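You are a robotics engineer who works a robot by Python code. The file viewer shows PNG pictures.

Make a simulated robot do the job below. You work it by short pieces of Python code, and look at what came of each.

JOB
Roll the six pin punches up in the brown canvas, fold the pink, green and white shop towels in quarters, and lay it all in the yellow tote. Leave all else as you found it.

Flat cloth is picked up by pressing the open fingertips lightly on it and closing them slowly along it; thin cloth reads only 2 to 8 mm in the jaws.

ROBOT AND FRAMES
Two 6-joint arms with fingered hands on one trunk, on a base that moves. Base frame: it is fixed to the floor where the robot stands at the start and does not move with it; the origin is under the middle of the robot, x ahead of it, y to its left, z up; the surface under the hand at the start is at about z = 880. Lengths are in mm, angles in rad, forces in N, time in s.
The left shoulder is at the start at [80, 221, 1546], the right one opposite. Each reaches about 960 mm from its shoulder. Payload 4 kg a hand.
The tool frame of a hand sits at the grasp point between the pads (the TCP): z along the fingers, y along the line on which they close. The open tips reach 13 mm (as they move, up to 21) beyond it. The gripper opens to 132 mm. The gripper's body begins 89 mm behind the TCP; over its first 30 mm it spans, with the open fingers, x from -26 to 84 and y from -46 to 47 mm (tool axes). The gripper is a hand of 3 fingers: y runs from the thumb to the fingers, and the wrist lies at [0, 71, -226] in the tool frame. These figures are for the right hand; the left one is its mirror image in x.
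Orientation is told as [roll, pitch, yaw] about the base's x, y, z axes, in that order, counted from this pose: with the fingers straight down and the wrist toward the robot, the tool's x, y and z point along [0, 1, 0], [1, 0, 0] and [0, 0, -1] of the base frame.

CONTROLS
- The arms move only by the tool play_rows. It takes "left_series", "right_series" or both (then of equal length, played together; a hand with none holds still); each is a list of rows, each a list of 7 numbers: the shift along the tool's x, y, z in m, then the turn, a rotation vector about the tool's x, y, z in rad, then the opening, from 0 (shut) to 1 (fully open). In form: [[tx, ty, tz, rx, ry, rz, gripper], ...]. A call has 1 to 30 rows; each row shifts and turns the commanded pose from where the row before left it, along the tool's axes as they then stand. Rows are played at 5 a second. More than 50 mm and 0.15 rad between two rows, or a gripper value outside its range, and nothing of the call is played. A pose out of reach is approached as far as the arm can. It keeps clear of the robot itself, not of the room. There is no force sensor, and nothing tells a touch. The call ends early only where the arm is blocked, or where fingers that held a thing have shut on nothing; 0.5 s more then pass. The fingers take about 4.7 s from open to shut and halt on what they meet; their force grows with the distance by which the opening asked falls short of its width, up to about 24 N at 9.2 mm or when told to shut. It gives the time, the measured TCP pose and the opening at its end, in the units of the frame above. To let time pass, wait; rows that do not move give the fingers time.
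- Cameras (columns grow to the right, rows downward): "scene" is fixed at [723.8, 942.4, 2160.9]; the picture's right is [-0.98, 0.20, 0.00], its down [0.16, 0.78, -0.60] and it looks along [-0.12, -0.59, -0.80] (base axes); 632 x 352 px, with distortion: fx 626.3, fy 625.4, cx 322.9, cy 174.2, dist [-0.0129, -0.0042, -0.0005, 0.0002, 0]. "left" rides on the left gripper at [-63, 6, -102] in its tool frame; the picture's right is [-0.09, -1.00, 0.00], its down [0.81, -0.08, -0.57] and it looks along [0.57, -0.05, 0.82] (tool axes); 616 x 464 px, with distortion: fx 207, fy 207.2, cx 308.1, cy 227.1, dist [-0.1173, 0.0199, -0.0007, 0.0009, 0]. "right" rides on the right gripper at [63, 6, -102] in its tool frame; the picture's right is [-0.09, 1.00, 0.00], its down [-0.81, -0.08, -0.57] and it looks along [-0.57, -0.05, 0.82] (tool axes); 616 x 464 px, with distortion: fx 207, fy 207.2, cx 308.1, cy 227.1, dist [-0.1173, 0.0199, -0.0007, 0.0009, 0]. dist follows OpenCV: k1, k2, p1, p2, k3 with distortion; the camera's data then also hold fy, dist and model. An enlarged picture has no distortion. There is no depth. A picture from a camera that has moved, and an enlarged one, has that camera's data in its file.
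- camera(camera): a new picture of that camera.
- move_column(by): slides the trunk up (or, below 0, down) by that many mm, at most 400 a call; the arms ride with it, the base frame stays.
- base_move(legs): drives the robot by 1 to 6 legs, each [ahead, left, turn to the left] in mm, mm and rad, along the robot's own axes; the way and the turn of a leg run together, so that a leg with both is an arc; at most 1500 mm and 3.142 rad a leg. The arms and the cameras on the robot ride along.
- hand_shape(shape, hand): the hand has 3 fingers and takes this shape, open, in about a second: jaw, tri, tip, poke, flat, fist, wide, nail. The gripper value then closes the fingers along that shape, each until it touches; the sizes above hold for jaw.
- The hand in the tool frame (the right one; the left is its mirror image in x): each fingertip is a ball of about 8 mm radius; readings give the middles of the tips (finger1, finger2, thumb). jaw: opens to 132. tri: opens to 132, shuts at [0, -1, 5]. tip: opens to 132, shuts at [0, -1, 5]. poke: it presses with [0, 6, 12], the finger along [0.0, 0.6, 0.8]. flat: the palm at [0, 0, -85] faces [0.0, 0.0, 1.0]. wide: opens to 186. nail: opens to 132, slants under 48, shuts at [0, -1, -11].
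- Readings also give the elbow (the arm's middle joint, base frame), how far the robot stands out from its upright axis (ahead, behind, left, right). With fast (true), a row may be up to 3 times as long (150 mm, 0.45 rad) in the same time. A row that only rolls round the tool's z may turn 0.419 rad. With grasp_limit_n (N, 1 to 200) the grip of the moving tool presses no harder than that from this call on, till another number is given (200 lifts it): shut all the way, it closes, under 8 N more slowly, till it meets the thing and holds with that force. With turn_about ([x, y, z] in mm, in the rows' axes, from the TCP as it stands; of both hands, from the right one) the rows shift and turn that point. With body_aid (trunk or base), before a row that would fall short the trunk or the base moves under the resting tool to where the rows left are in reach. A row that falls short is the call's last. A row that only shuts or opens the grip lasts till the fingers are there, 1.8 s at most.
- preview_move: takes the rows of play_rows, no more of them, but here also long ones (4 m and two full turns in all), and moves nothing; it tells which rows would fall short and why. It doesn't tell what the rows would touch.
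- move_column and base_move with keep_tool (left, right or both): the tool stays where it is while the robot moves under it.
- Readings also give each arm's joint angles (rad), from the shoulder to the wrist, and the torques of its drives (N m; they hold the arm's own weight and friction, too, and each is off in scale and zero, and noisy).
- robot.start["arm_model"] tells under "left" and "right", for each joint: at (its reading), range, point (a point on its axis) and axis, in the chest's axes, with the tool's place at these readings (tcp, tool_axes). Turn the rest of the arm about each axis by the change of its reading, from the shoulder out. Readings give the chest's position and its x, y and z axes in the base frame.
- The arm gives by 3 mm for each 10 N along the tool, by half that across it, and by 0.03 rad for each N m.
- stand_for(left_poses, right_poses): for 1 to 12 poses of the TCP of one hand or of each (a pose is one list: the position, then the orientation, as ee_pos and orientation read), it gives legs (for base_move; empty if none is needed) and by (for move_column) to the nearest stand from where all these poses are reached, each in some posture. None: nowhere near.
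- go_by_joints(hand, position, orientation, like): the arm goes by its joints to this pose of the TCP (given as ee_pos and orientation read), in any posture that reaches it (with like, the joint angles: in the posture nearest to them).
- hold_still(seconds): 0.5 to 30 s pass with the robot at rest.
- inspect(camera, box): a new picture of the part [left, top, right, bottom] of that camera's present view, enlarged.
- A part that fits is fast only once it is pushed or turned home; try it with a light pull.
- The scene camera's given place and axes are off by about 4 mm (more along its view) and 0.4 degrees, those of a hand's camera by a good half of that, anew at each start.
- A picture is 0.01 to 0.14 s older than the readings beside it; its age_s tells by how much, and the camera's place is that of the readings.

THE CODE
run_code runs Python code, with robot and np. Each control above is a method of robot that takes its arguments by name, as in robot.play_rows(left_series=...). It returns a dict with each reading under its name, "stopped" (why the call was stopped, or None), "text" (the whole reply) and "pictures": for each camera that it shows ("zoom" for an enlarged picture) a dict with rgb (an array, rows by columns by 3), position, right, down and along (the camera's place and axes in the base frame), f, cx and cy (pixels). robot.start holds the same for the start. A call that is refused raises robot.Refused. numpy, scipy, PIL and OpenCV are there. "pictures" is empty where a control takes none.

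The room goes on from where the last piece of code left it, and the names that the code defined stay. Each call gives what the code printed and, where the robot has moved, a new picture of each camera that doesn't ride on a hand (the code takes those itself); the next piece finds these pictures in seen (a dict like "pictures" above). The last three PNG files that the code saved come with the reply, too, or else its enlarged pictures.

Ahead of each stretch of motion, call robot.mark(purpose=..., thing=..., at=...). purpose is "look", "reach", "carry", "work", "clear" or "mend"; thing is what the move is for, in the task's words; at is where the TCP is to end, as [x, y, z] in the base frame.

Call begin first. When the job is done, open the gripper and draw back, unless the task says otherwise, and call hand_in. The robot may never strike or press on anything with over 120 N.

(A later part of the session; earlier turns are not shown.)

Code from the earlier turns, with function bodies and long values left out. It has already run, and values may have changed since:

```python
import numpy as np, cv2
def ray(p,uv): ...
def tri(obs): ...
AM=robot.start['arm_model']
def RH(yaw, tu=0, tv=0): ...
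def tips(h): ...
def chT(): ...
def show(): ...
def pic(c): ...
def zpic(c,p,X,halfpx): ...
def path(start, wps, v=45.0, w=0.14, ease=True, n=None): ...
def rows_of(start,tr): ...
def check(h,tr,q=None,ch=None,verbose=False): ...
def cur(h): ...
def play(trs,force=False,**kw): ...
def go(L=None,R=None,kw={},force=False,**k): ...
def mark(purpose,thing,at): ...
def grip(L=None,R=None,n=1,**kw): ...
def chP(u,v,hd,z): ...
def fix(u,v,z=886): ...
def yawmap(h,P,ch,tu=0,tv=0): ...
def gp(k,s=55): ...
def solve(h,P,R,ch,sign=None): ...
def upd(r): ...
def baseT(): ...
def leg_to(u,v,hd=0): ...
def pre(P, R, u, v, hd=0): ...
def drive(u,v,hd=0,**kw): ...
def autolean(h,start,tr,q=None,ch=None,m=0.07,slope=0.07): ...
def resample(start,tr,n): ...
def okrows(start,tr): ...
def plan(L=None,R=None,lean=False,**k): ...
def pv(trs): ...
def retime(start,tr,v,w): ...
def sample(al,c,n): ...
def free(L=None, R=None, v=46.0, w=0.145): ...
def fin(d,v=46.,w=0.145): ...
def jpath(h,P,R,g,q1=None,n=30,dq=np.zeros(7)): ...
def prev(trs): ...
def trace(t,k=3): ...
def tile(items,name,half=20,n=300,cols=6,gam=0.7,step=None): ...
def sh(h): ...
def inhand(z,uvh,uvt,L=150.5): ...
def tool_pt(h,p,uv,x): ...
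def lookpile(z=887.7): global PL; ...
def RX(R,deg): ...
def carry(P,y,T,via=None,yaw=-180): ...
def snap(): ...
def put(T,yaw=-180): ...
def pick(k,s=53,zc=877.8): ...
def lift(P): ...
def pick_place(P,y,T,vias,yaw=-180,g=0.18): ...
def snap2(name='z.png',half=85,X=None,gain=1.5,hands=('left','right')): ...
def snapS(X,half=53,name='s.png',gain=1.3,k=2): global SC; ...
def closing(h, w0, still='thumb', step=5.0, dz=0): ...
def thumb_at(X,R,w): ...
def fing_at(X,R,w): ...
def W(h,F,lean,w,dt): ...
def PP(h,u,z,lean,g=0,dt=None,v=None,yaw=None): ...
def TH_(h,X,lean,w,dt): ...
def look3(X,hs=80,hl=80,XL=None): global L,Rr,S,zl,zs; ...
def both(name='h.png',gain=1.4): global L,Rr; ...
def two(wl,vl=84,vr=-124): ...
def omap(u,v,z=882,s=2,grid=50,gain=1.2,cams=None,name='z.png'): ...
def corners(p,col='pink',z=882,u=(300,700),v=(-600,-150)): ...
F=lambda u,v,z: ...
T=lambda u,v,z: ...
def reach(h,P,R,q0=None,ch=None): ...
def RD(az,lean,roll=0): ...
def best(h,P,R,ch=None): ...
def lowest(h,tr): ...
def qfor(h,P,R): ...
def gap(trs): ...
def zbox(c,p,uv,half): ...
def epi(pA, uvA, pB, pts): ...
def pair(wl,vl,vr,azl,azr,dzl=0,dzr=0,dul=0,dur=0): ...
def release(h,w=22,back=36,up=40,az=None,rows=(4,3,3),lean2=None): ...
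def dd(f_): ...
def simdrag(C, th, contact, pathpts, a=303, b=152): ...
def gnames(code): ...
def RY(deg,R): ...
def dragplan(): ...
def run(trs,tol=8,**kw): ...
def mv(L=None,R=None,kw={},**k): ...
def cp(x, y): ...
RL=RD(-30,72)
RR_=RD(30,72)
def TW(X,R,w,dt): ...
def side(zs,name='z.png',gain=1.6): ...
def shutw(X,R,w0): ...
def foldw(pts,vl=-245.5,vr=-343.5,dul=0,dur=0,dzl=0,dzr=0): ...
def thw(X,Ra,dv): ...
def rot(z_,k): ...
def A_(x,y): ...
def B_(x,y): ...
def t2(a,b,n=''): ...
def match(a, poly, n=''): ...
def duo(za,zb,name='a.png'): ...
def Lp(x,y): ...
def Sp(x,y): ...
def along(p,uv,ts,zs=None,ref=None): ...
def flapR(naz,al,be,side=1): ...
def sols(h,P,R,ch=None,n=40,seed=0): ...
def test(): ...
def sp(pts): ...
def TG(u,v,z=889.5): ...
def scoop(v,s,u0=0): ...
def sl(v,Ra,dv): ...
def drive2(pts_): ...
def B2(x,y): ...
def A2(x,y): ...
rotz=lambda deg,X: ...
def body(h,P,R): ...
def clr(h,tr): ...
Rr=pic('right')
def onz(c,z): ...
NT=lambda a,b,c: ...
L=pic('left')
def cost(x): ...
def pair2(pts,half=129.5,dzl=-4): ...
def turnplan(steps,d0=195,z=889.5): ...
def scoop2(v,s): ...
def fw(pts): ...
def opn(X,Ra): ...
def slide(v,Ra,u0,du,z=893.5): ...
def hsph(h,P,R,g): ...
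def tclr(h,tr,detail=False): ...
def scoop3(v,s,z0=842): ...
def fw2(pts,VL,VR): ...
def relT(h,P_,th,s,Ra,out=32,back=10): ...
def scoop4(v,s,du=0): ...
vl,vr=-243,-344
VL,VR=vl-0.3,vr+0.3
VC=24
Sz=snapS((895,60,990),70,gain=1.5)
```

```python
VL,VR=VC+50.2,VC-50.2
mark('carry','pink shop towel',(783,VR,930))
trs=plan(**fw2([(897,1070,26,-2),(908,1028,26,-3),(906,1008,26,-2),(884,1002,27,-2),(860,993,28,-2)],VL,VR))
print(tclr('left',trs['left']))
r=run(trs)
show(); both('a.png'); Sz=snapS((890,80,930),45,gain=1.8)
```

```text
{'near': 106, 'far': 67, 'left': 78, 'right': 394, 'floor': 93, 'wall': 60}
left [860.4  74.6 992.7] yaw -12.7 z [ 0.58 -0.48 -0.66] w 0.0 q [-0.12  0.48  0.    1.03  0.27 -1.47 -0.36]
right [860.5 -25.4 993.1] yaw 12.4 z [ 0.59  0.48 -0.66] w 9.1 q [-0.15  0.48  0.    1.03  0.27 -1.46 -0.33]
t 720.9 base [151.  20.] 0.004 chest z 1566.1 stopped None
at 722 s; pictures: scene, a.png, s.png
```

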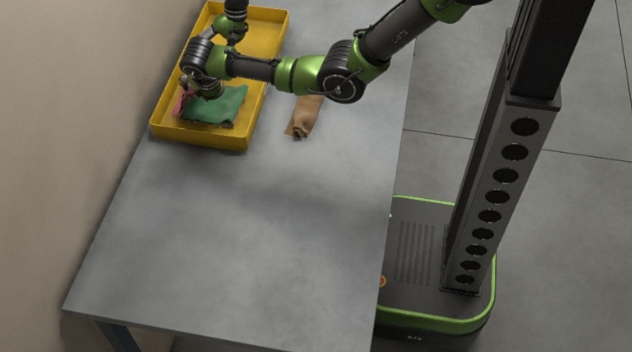

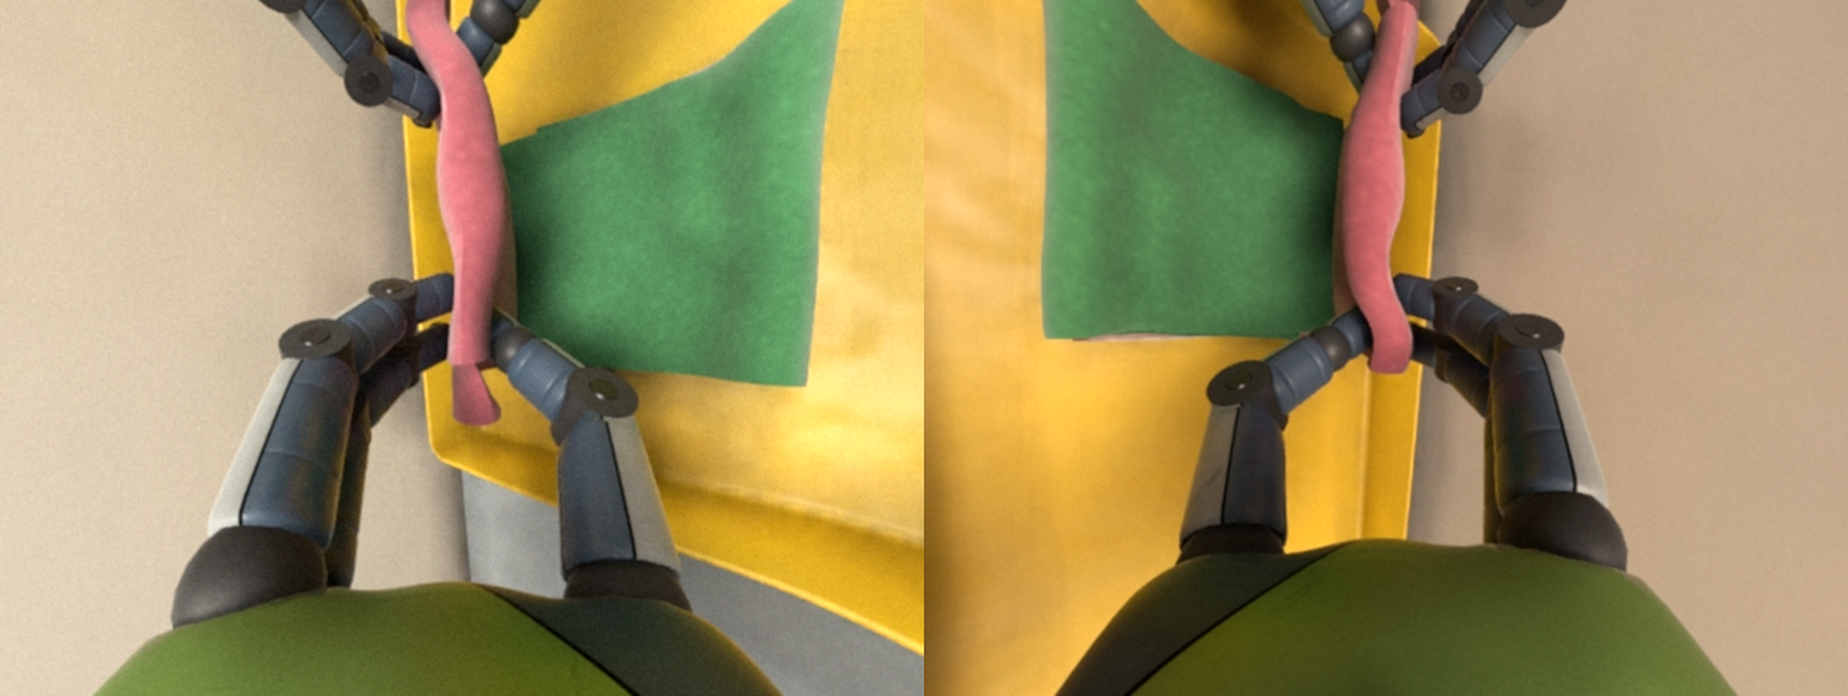

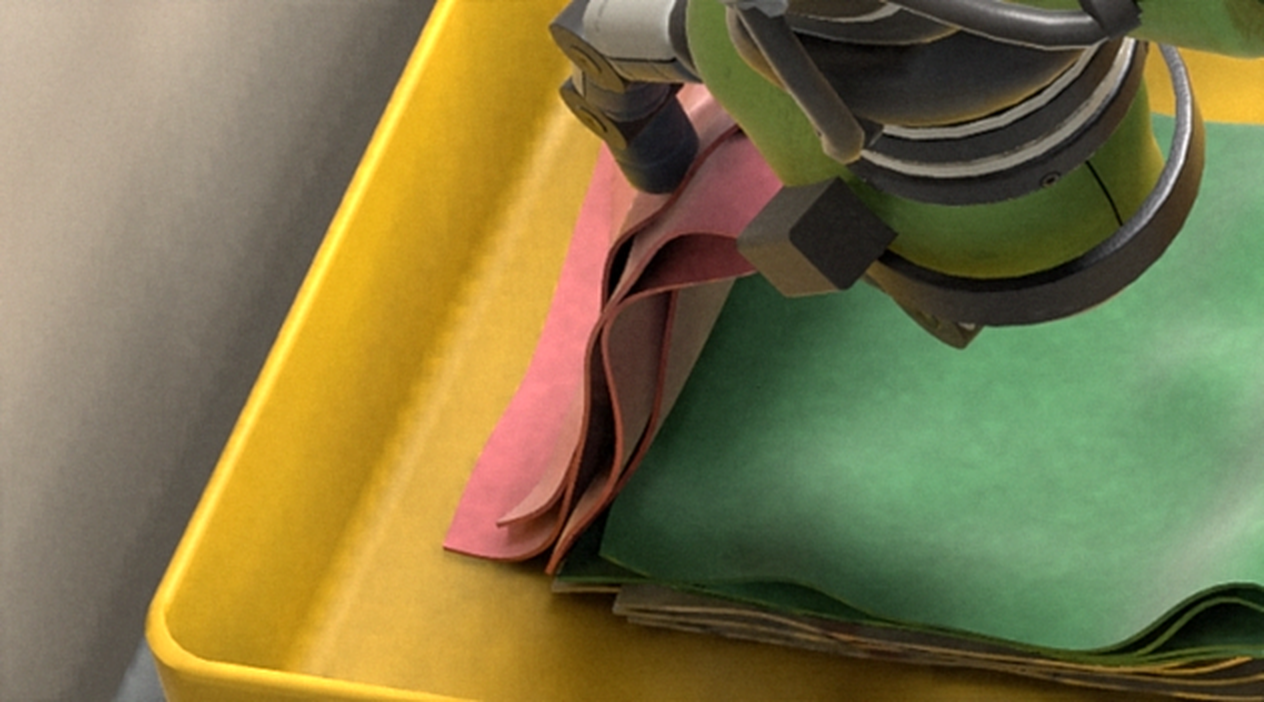

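```python
r=mv(**fw2([(834,980,32,-2),(812,963,36,-2)],VL,VR))
show(); both('a.png'); Sz=snapS((860,70,920),55,gain=1.7)
```

```text
left [812.9  74.3 963.1] yaw -11.2 z [ 0.49 -0.48 -0.73] w 0.0 q [-0.13  0.42  0.    1.06  0.28 -1.58 -0.32]
right [812.7 -26.  962.8] yaw 11.4 z [ 0.48  0.47 -0.74] w 9.0 q [-0.15  0.43  0.    1.05  0.28 -1.57 -0.3 ]
t 725.9 base [151.  20.] 0.004 chest z 1566.1 stopped None
at 727 s; pictures: scene, a.png, s.png
```

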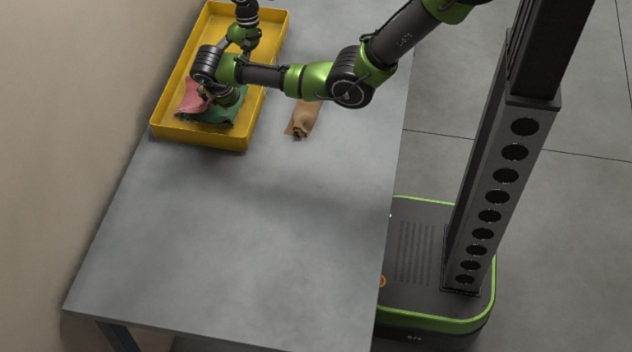

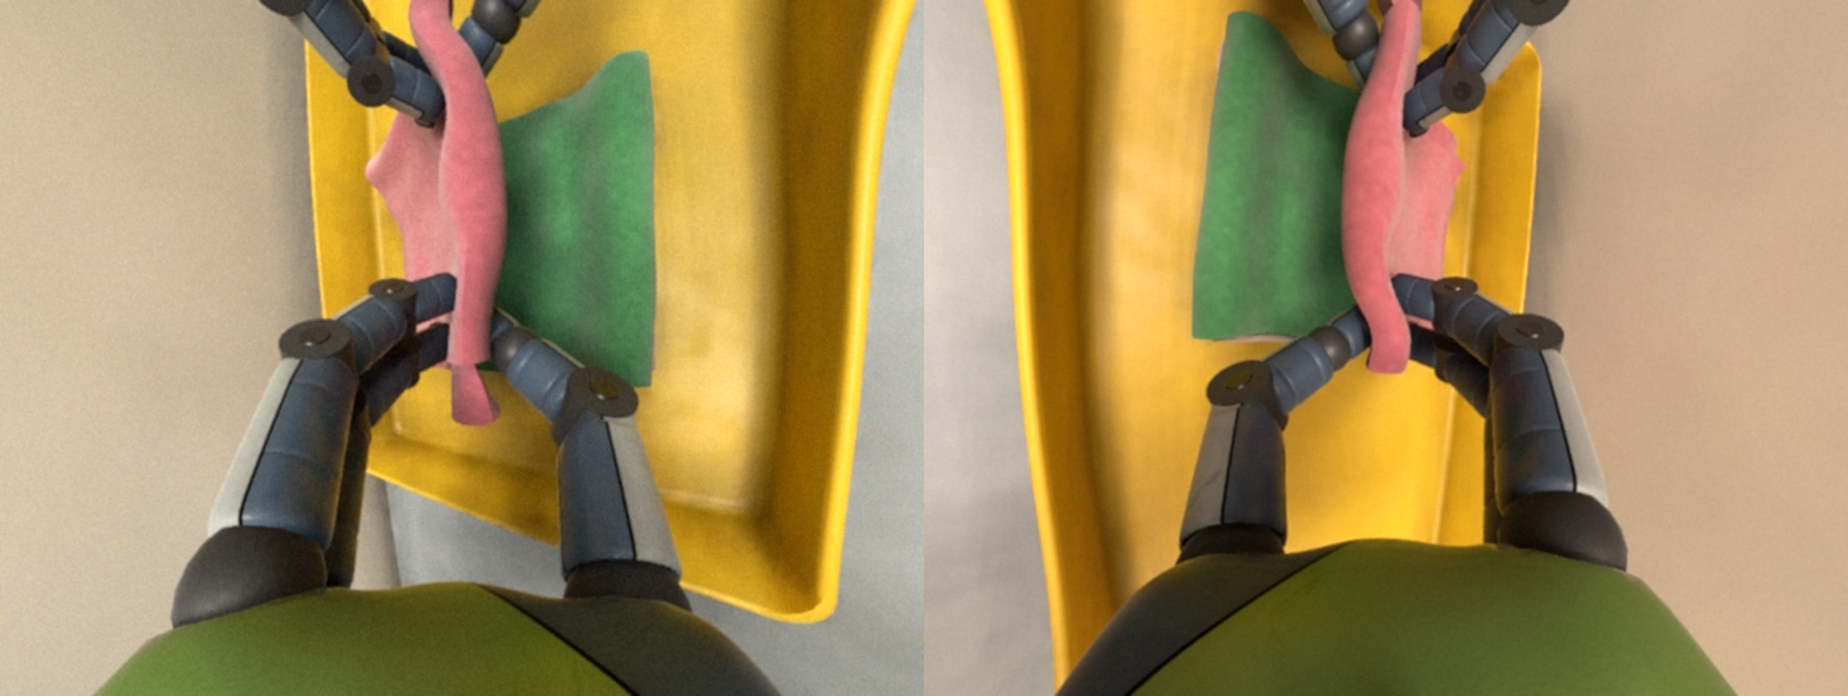

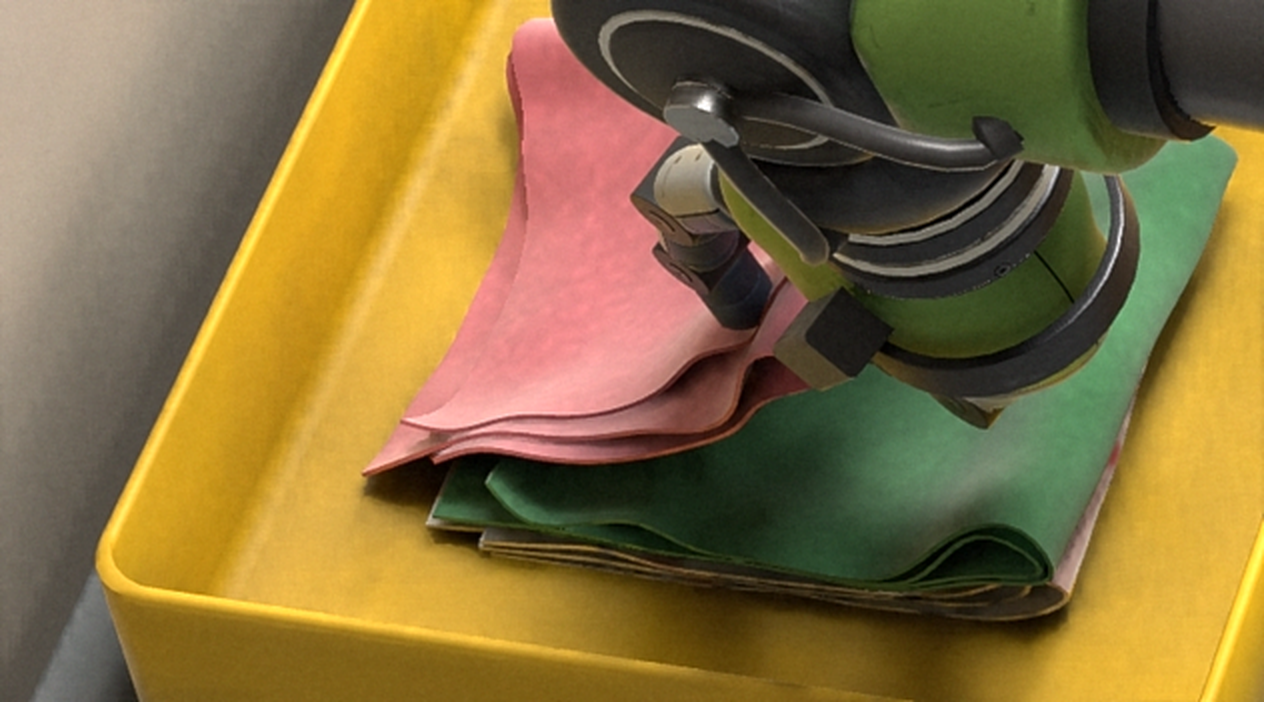

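```python
Sz=snapS((890,100,905),26,gain=2.0)
za=zpic('left',L,(860,60,905),75); zb=zpic('right',Rr,(860,0,905),75); duo(za,zb)
```

```text
at 730 s; pictures: s.png, a.png
```

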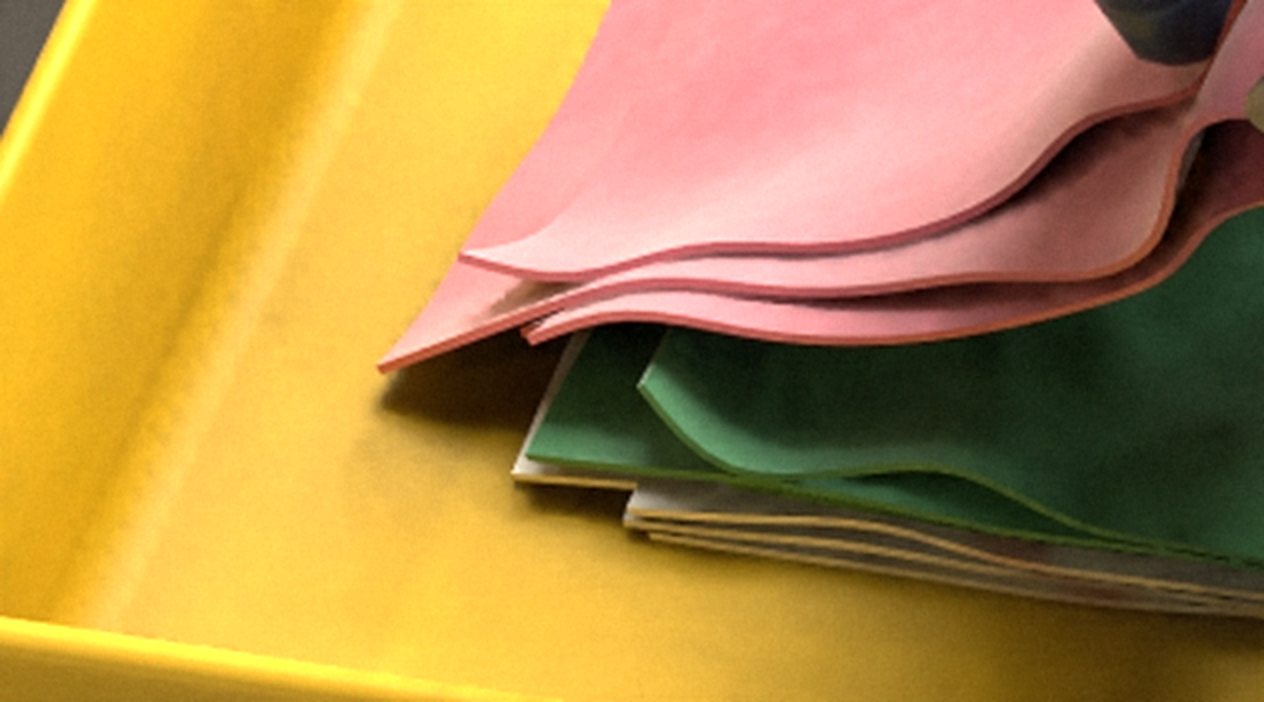

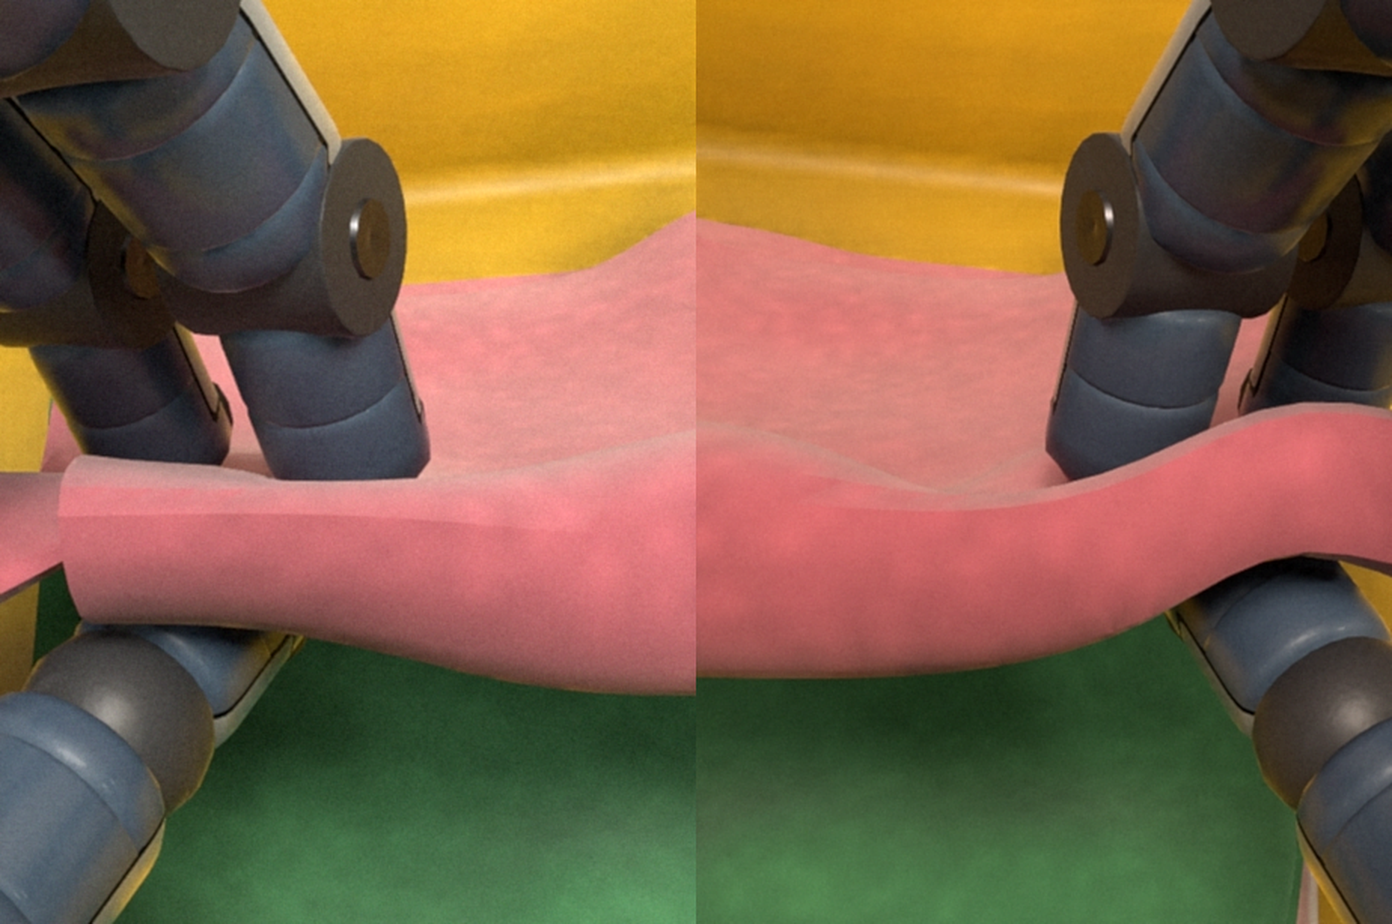

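```python
r=mv(**fw2([(811,950,38,-2),(805,940,40,-2)],VL,VR))
show(); both('a.png'); Sz=snapS((870,90,915),40,gain=1.8)
```

```text
left [806.2  74.6 939.7] yaw -10.8 z [ 0.43 -0.48 -0.77] w 0.0 q [-0.13  0.47  0.    0.93  0.29 -1.56 -0.33]
right [805.4 -26.  939.8] yaw 10.9 z [ 0.43  0.47 -0.77] w 9.0 q [-0.15  0.47  0.    0.92  0.29 -1.56 -0.3 ]
t 734.2 base [151.  20.] 0.004 chest z 1566.1 stopped None
at 735 s; pictures: scene, a.png, s.png
```

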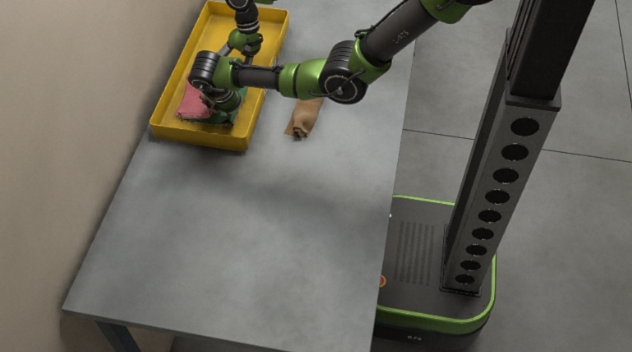

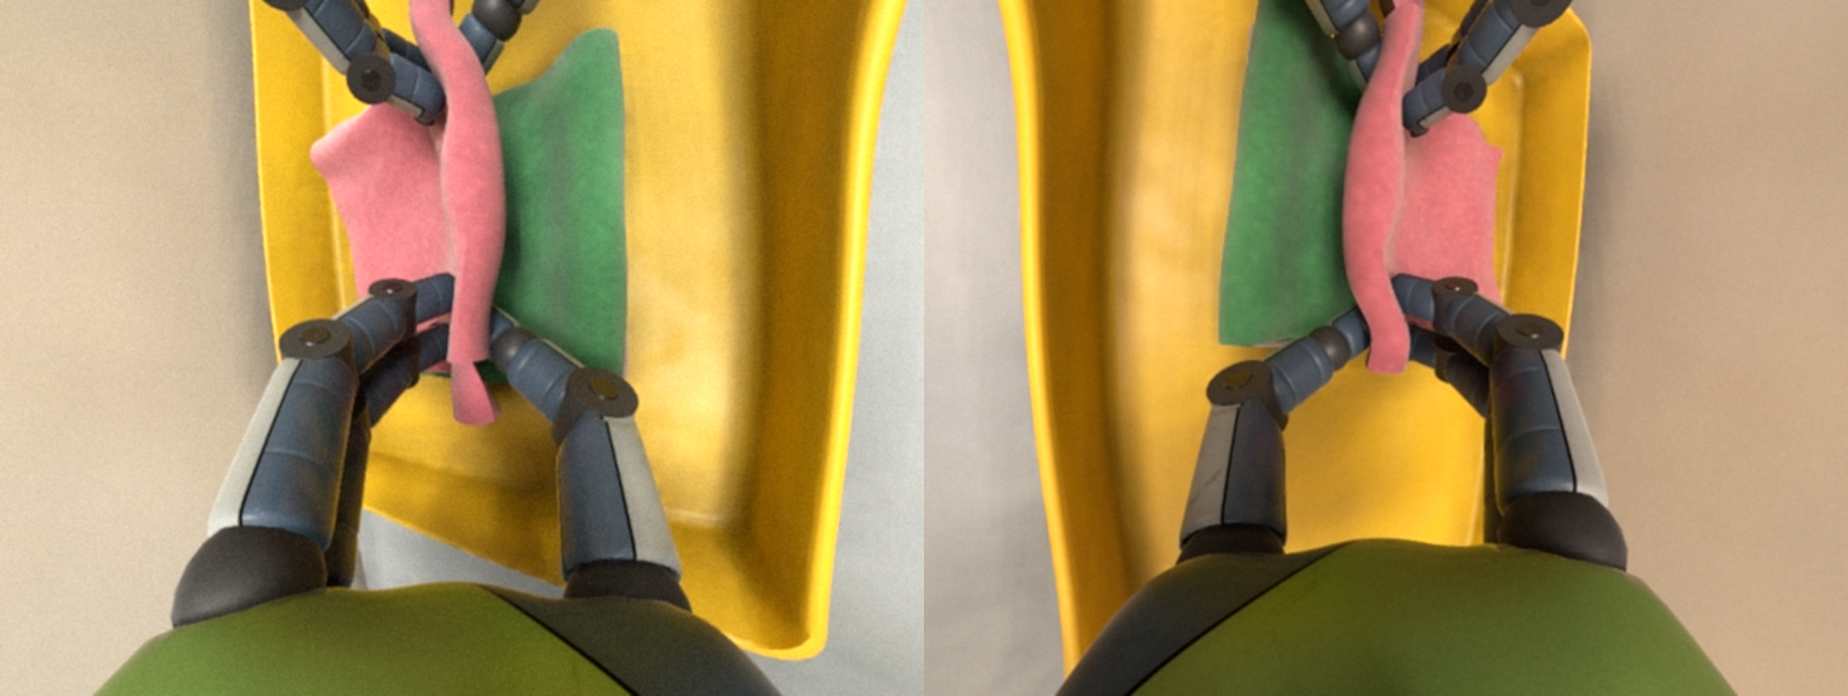

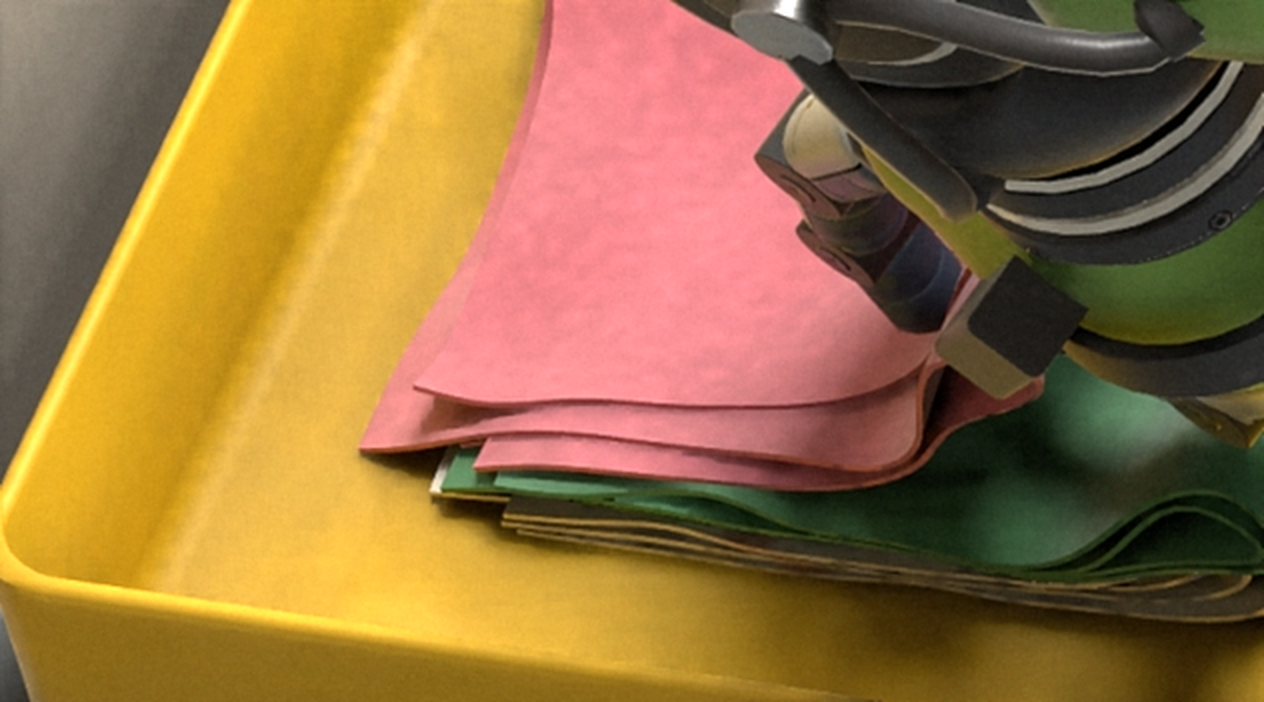

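```python
mark('carry','pink shop towel',(791,VR,929))
r=mv(**fw2([(797,934,42,-2),(791,929,44,-2)],VL,VR))
Lw=relT('left',np.array([791,VL,929]),44,1,RL,out=50,back=16); Rw=relT('right',np.array([791,VR,929]),44,-1,RR_,out=36,back=16)
trs=plan(L=Lw,R=Rw); print(tclr('left',trs['left']),tclr('right',trs['right']),gap(trs))
mark('clear','pink shop towel',tuple(Rw[-1][0]))
r=run(trs)
show(); both('a.png'); Sz=snapS((840,50,900),70,gain=1.6); omap((680,980),(-120,220),cams=[L,Rr],s=2,z=905,name='w.png')
```

```text
{'near': 14, 'far': 122, 'left': 13, 'right': 386, 'floor': 29, 'wall': 155} {'near': 14, 'far': 122, 'left': 176, 'right': 193, 'floor': 29, 'wall': 155} 34
left [789.  124.  999.3] yaw -10.8 z [ 0.43 -0.47 -0.77] w 39.4 q [-0.04  0.37  0.    1.26  0.28 -1.82 -0.35]
right [789.7 -61.1 999. ] yaw 10.8 z [ 0.43  0.47 -0.77] w 38.6 q [-0.09  0.38  0.    1.25  0.29 -1.8  -0.3 ]
t 739.9 base [151.  20.] 0.004 chest z 1566.0 stopped None
at 740 s; pictures: scene, s.png, _o.png, w.png
```

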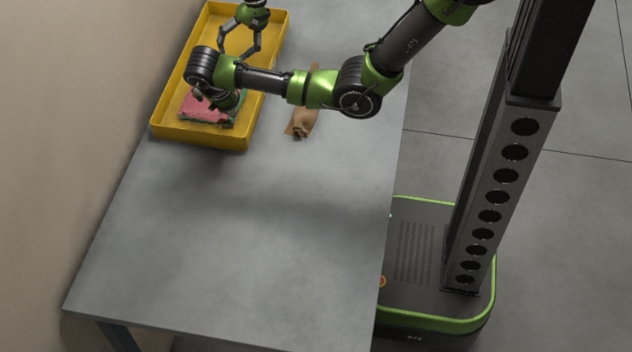

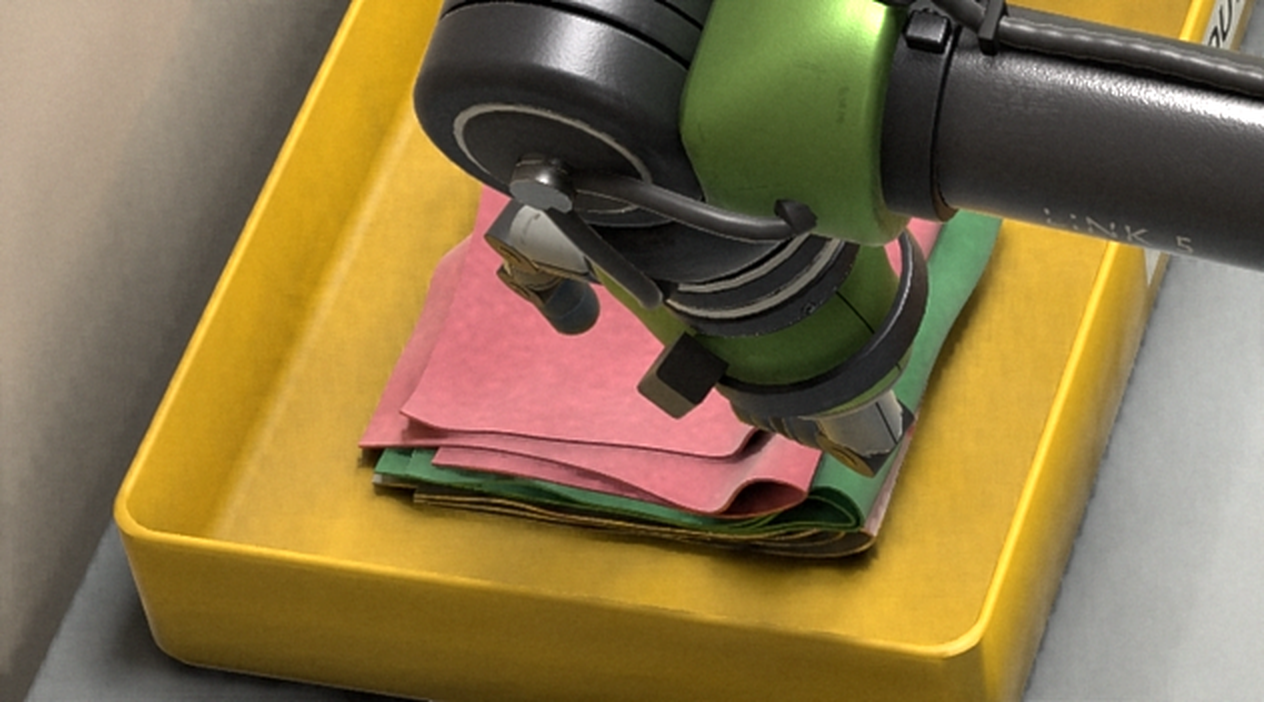

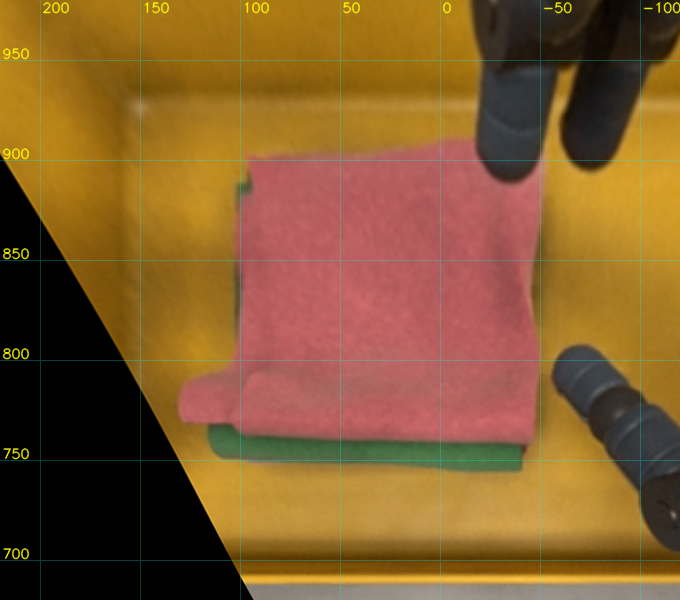

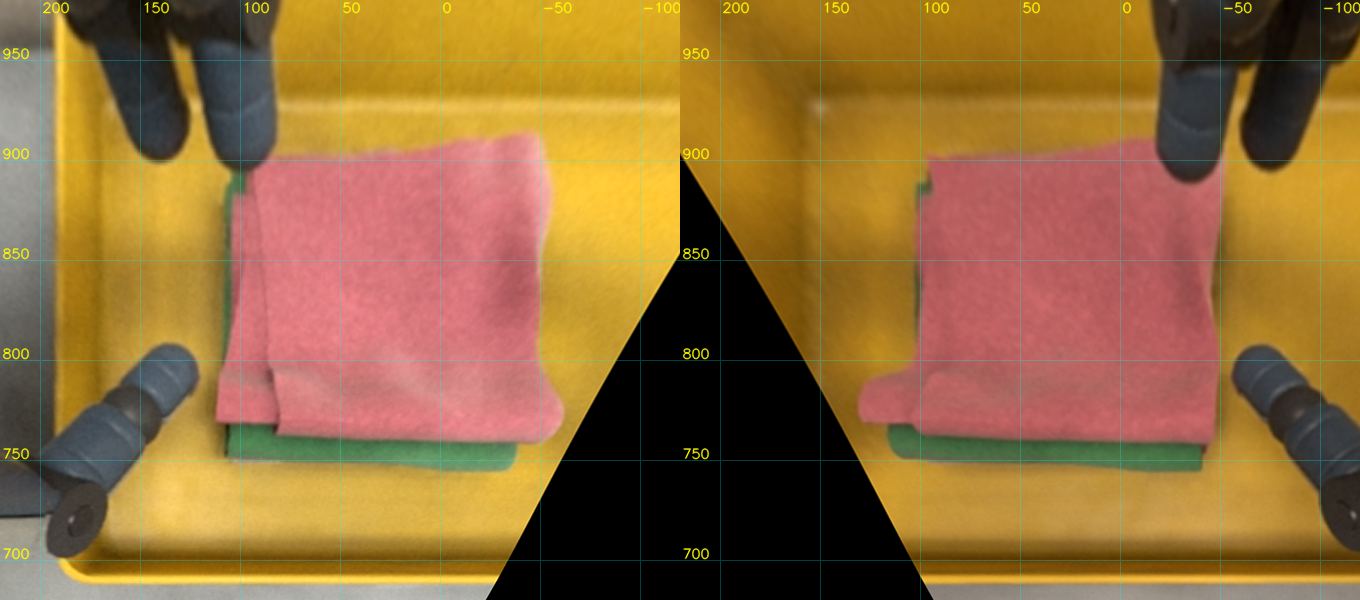

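```python
print(RH(180,20).round(2), RH(-180,20)[:,2].round(2))
print([ (np.round(x,2).tolist()) for x in AM['left']['range']])
for bu,bv in ((160,-125),(170,-130),(150,-195)):
    ch=chP(bu,bv,0,1566); print('base',bu,bv)
    for h,yaw,v0,q0 in (('left',-180,84,[0,0,0,1.4,0,-1.2,-2.9]),('right',180,-124,[0,0,0,1.4,0,-1.2,-2.9])):
        for P_,l in (((575,v0,893),0),((575,v0,1060),0),((900,v0-175,1060),0),((900,v0-175,975),0),((815,v0-175,897),0),((825,v0-175,897),-15),((825,v0-175,897),15)):
            try:
                s=sols(h,np.array(P_,float),RH(yaw,l)) if False else None
            except Exception as e: pass
            best_=None
            for q7 in (-2.9,2.9):
                q0[6]=q7; q,e,m=reach(h,np.array(P_,float),RH(yaw,l),q0=q0,ch=ch)
                if best_ is None or e<best_[1]-0.05 or (abs(e-best_[1])<=0.05 and m>best_[2]): best_=(q,e,m)
            print(h,P_,l,*best_)
```

```text
[[-0.   -0.94  0.34]
 [-1.    0.    0.  ]
 [-0.   -0.34 -0.94]] [ 0.34  0.   -0.94]
[[-1.87, 1.87], [-1.15, 2.16], [0.0, 0.0], [0.03, 2.57], [-2.86, 2.86], [-2.01, 2.01], [-3.0, 3.0]]
base 160 -125
left (575, 84, 893) 0 [-0.04 -0.29  0.    1.74 -0.04 -0.76 -3.  ] 29.6 0.0
left (575, 84, 1060) 0 [-0.04 -0.28  0.    2.23 -0.03 -1.25 -3.  ] 37.7 0.0
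left (900, -91, 1060) 0 [-0.3   0.72  0.    0.9  -0.24 -0.95 -2.76] 0.0 0.24
left (900, -91, 975) 0 [-0.3   0.85  0.    0.38 -0.36 -0.59 -2.6 ] 0.0 0.35
left (815, -91, 897) 0 [-0.35  0.53  0.    0.73 -0.39 -0.63 -2.55] 0.0 0.46
left (825, -91, 897) -15 [-0.31  0.93  0.    0.03 -0.21 -0.56 -2.68] 32.1 0.0
left (825, -91, 897) 15 [-0.38  0.4   0.    0.87 -0.77 -0.46 -2.2 ] 0.0 0.8
right (575, -124, 893) 0 [-0.7  -0.08  0.    1.55 -0.52 -0.97 -2.26] 0.0 0.74
right (575, -124, 1060) 0 [-0.7  -0.06  0.    2.02 -0.43 -1.41 -2.5 ] 0.0 0.5
right (900, -299, 1060) 0 [-0.08  0.62  0.    1.07 -0.06 -0.99 -3.  ] 17.9 0.0
right (900, -299, 975) 0 [-0.08  0.67  0.    0.74 -0.08 -0.71 -3.  ] 7.6 0.0
right (815, -299, 897) 0 [-0.1   0.41  0.    0.93 -0.1  -0.65 -2.99] 0.0 0.01
right (825, -299, 897) -15 [-0.08  0.85  0.    0.17 -0.06 -0.59 -3.  ] 6.7 0.0
right (825, -299, 897) 15 [-0.1   0.28  0.    1.05 -0.23 -0.38 -2.87] 0.0 0.13
base 170 -130
left (575, 84, 893) 0 [-0.02 -0.31  0.    1.76 -0.02 -0.75 -3.  ] 39.6 0.0
left (575, 84, 1060) 0 [-0.02 -0.31  0.    2.25 -0.02 -1.24 -3.  ] 44.5 0.0
left (900, -91, 1060) 0 [-0.3   0.67  0.    0.98 -0.23 -0.99 -2.78] 0.0 0.23
left (900, -91, 975) 0 [-0.3   0.75  0.    0.58 -0.31 -0.68 -2.66] 0.0 0.34
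left (815, -91, 897) 0 [-0.35  0.48  0.    0.81 -0.37 -0.66 -2.57] 0.0 0.43
left (825, -91, 897) -15 [-0.31  0.92  0.    0.03 -0.22 -0.55 -2.67] 21.2 0.0
left (825, -91, 897) 15 [-0.38  0.35  0.    0.94 -0.73 -0.48 -2.24] 0.0 0.76
right (575, -124, 893) 0 [-0.73 -0.09  0.    1.56 -0.54 -0.99 -2.23] 0.0 0.77
right (575, -124, 1060) 0 [-0.73 -0.07  0.    2.03 -0.45 -1.42 -2.47] 0.0 0.53
right (900, -299, 1060) 0 [-0.09  0.59  0.    1.13 -0.07 -1.02 -3.  ] 14.0 0.0
right (900, -299, 975) 0 [-0.09  0.62  0.    0.82 -0.08 -0.74 -3.  ] 3.5 0.0
right (815, -299, 897) 0 [-0.11  0.37  0.    0.99 -0.11 -0.67 -2.98] 0.0 0.03
right (825, -299, 897) -15 [-0.09  0.7   0.    0.47 -0.06 -0.73 -3.  ] 5.4 0.0
right (825, -299, 897) 15 [-0.12  0.25  0.    1.09 -0.25 -0.39 -2.85] 0.0 0.16
base 150 -195
left (575, 84, 893) 0 [ 0.21 -0.25  0.    1.71  0.19 -0.78  2.85] 0.0 0.16
left (575, 84, 1060) 0 [ 0.21 -0.24  0.    2.19  0.14 -1.27  2.94] 0.0 0.06
left (900, -91, 1060) 0 [-0.19  0.69  0.    0.95 -0.15 -0.96 -2.91] 0.0 0.1
left (900, -91, 975) 0 [-0.19  0.78  0.    0.53 -0.21 -0.63 -2.82] 0.0 0.18
left (815, -91, 897) 0 [-0.22  0.49  0.    0.81 -0.25 -0.62 -2.77] 0.0 0.23
left (825, -91, 897) -15 [-0.19  0.93  0.    0.03 -0.14 -0.54 -2.84] 22.4 0.0
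left (825, -91, 897) 15 [-0.24  0.35  0.    0.94 -0.54 -0.4  -2.5 ] 0.0 0.5
right (575, -124, 893) 0 [-0.82  0.08  0.    1.38 -0.58 -1.02 -2.13] 0.0 0.87
right (575, -124, 1060) 0 [-0.82  0.08  0.    1.86 -0.49 -1.44 -2.39] 0.0 0.57
right (900, -299, 1060) 0 [-0.2   0.69  0.    0.94 -0.15 -0.95 -2.91] 0.0 0.1
right (900, -299, 975) 0 [-0.2   0.79  0.    0.51 -0.21 -0.62 -2.82] 0.0 0.18
right (815, -299, 897) 0 [-0.23  0.49  0.    0.8  -0.25 -0.62 -2.77] 0.0 0.24
right (825, -299, 897) -15 [-0.2   0.93  0.    0.03 -0.14 -0.54 -2.84] 23.7 0.0
right (825, -299, 897) 15 [-0.25  0.36  0.    0.93 -0.54 -0.4  -2.5 ] 0.0 0.51
at 740 s; pictures: none, as the robot has not moved
```

```python
Lw=[((720,165,1012),RH(-60,22),0.42,-5),((640,160,1005),RH(-125,12),0.52,-5),((580,92,975),RH(-180,0),0.6,-6)]
Rw=[((720,-165,1012),RH(60,22),0.42,-5),((640,-195,1005),RH(125,12),0.52,-5),((580,-130,975),RH(180,0),0.6,-6)]
trs=plan(L=Lw,R=Rw); print(len(trs['left']),gap(trs),check('left',trs['left']),check('right',trs['right']),prev(trs))
print([gap({h:[trs[h][i]] for h in trs}) for i in range(len(trs['left']))], tclr('left',trs['left']),tclr('right',trs['right']))
Sz=snapS((575,-20,890),75,gain=1.5)
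```

```text
25 97 {'err': np.float64(0.0), 'jump': np.float64(0.13), 'margin': np.float64(0.08), 'q': array([-0.48, -0.18,  0.  ,  1.89, -0.34, -1.09, -2.6 ])} {'err': np.float64(0.0), 'jump': np.float64(0.14), 'margin': np.float64(0.08), 'q': array([-0.26, -0.25,  0.  ,  1.96, -0.2 , -1.03, -2.83])} True
[138, 154, 168, 181, 177, 150, 122, 97, 99, 102, 106, 110, 115, 120, 126, 133, 142, 148, 151, 151, 149, 143, 135, 125, 112] {'near': 50, 'far': 150, 'left': 42, 'right': 425, 'floor': 91, 'wall': 170} {'near': 50, 'far': 150, 'left': 239, 'right': 120, 'floor': 91, 'wall': 170}
at 740 s; pictures: scene, s.png
```

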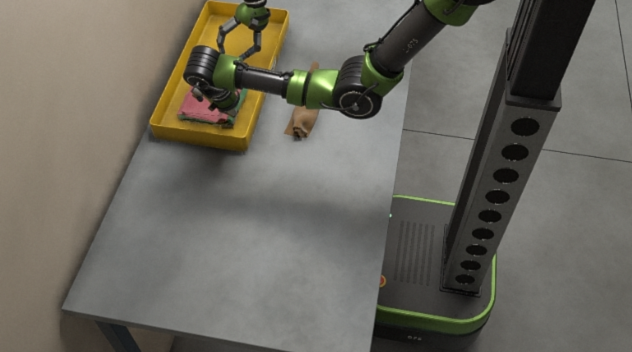

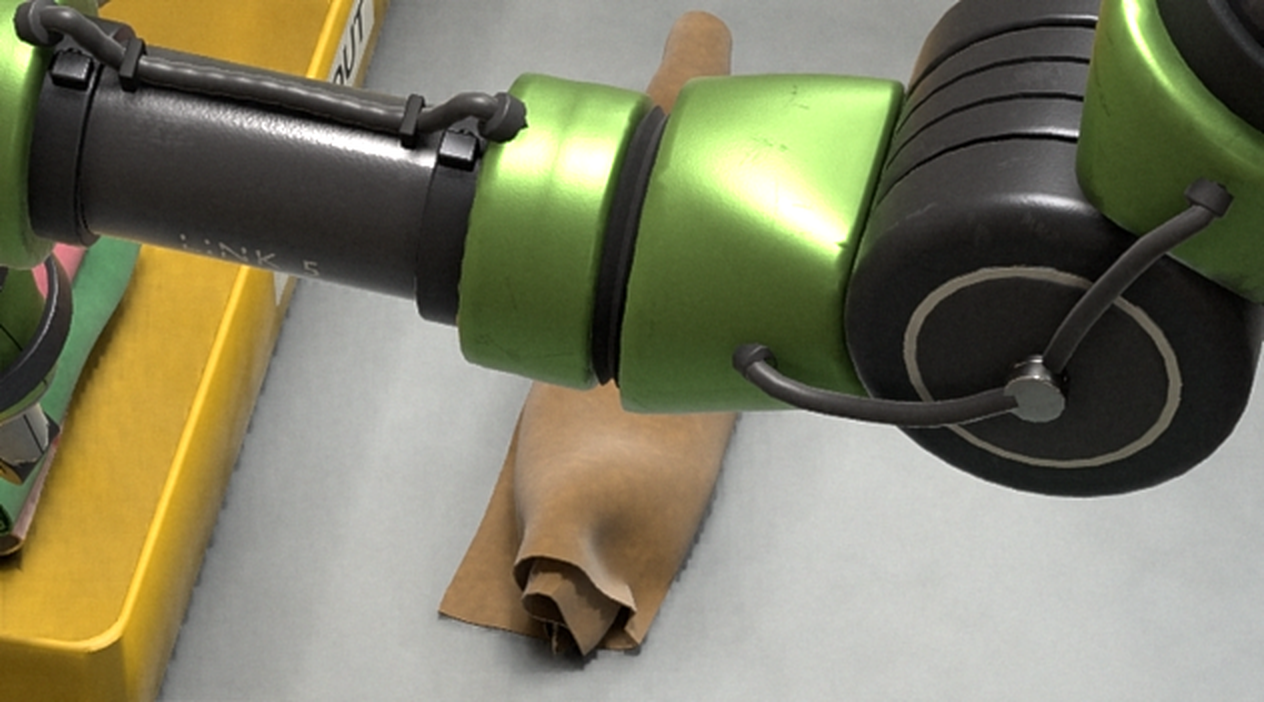

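```python
mark('reach','canvas roll',(575,-124,893))
r=run(trs)
show(); both('a.png'); omap((480,700),(-200,160),cams=[L,Rr],s=2.4,z=897,name='w.png',gain=1.4); Sz=snapS((830,30,900),70,gain=1.6)
```

```text
left [580.2  92.8 975.7] yaw -179.9 z [-0.  0. -1.] w 78.2 q [-0.49 -0.18  0.    1.9  -0.34 -1.1  -2.6 ]
right [ 581.1 -129.9  975.4] yaw -179.9 z [ 0.  0. -1.] w 78.7 q [-0.26 -0.26  0.    1.96 -0.19 -1.03 -2.84]
t 745.5 base [151.  20.] 0.004 chest z 1566.1 stopped None
at 745 s; pictures: scene, _o.png, w.png, s.png
```

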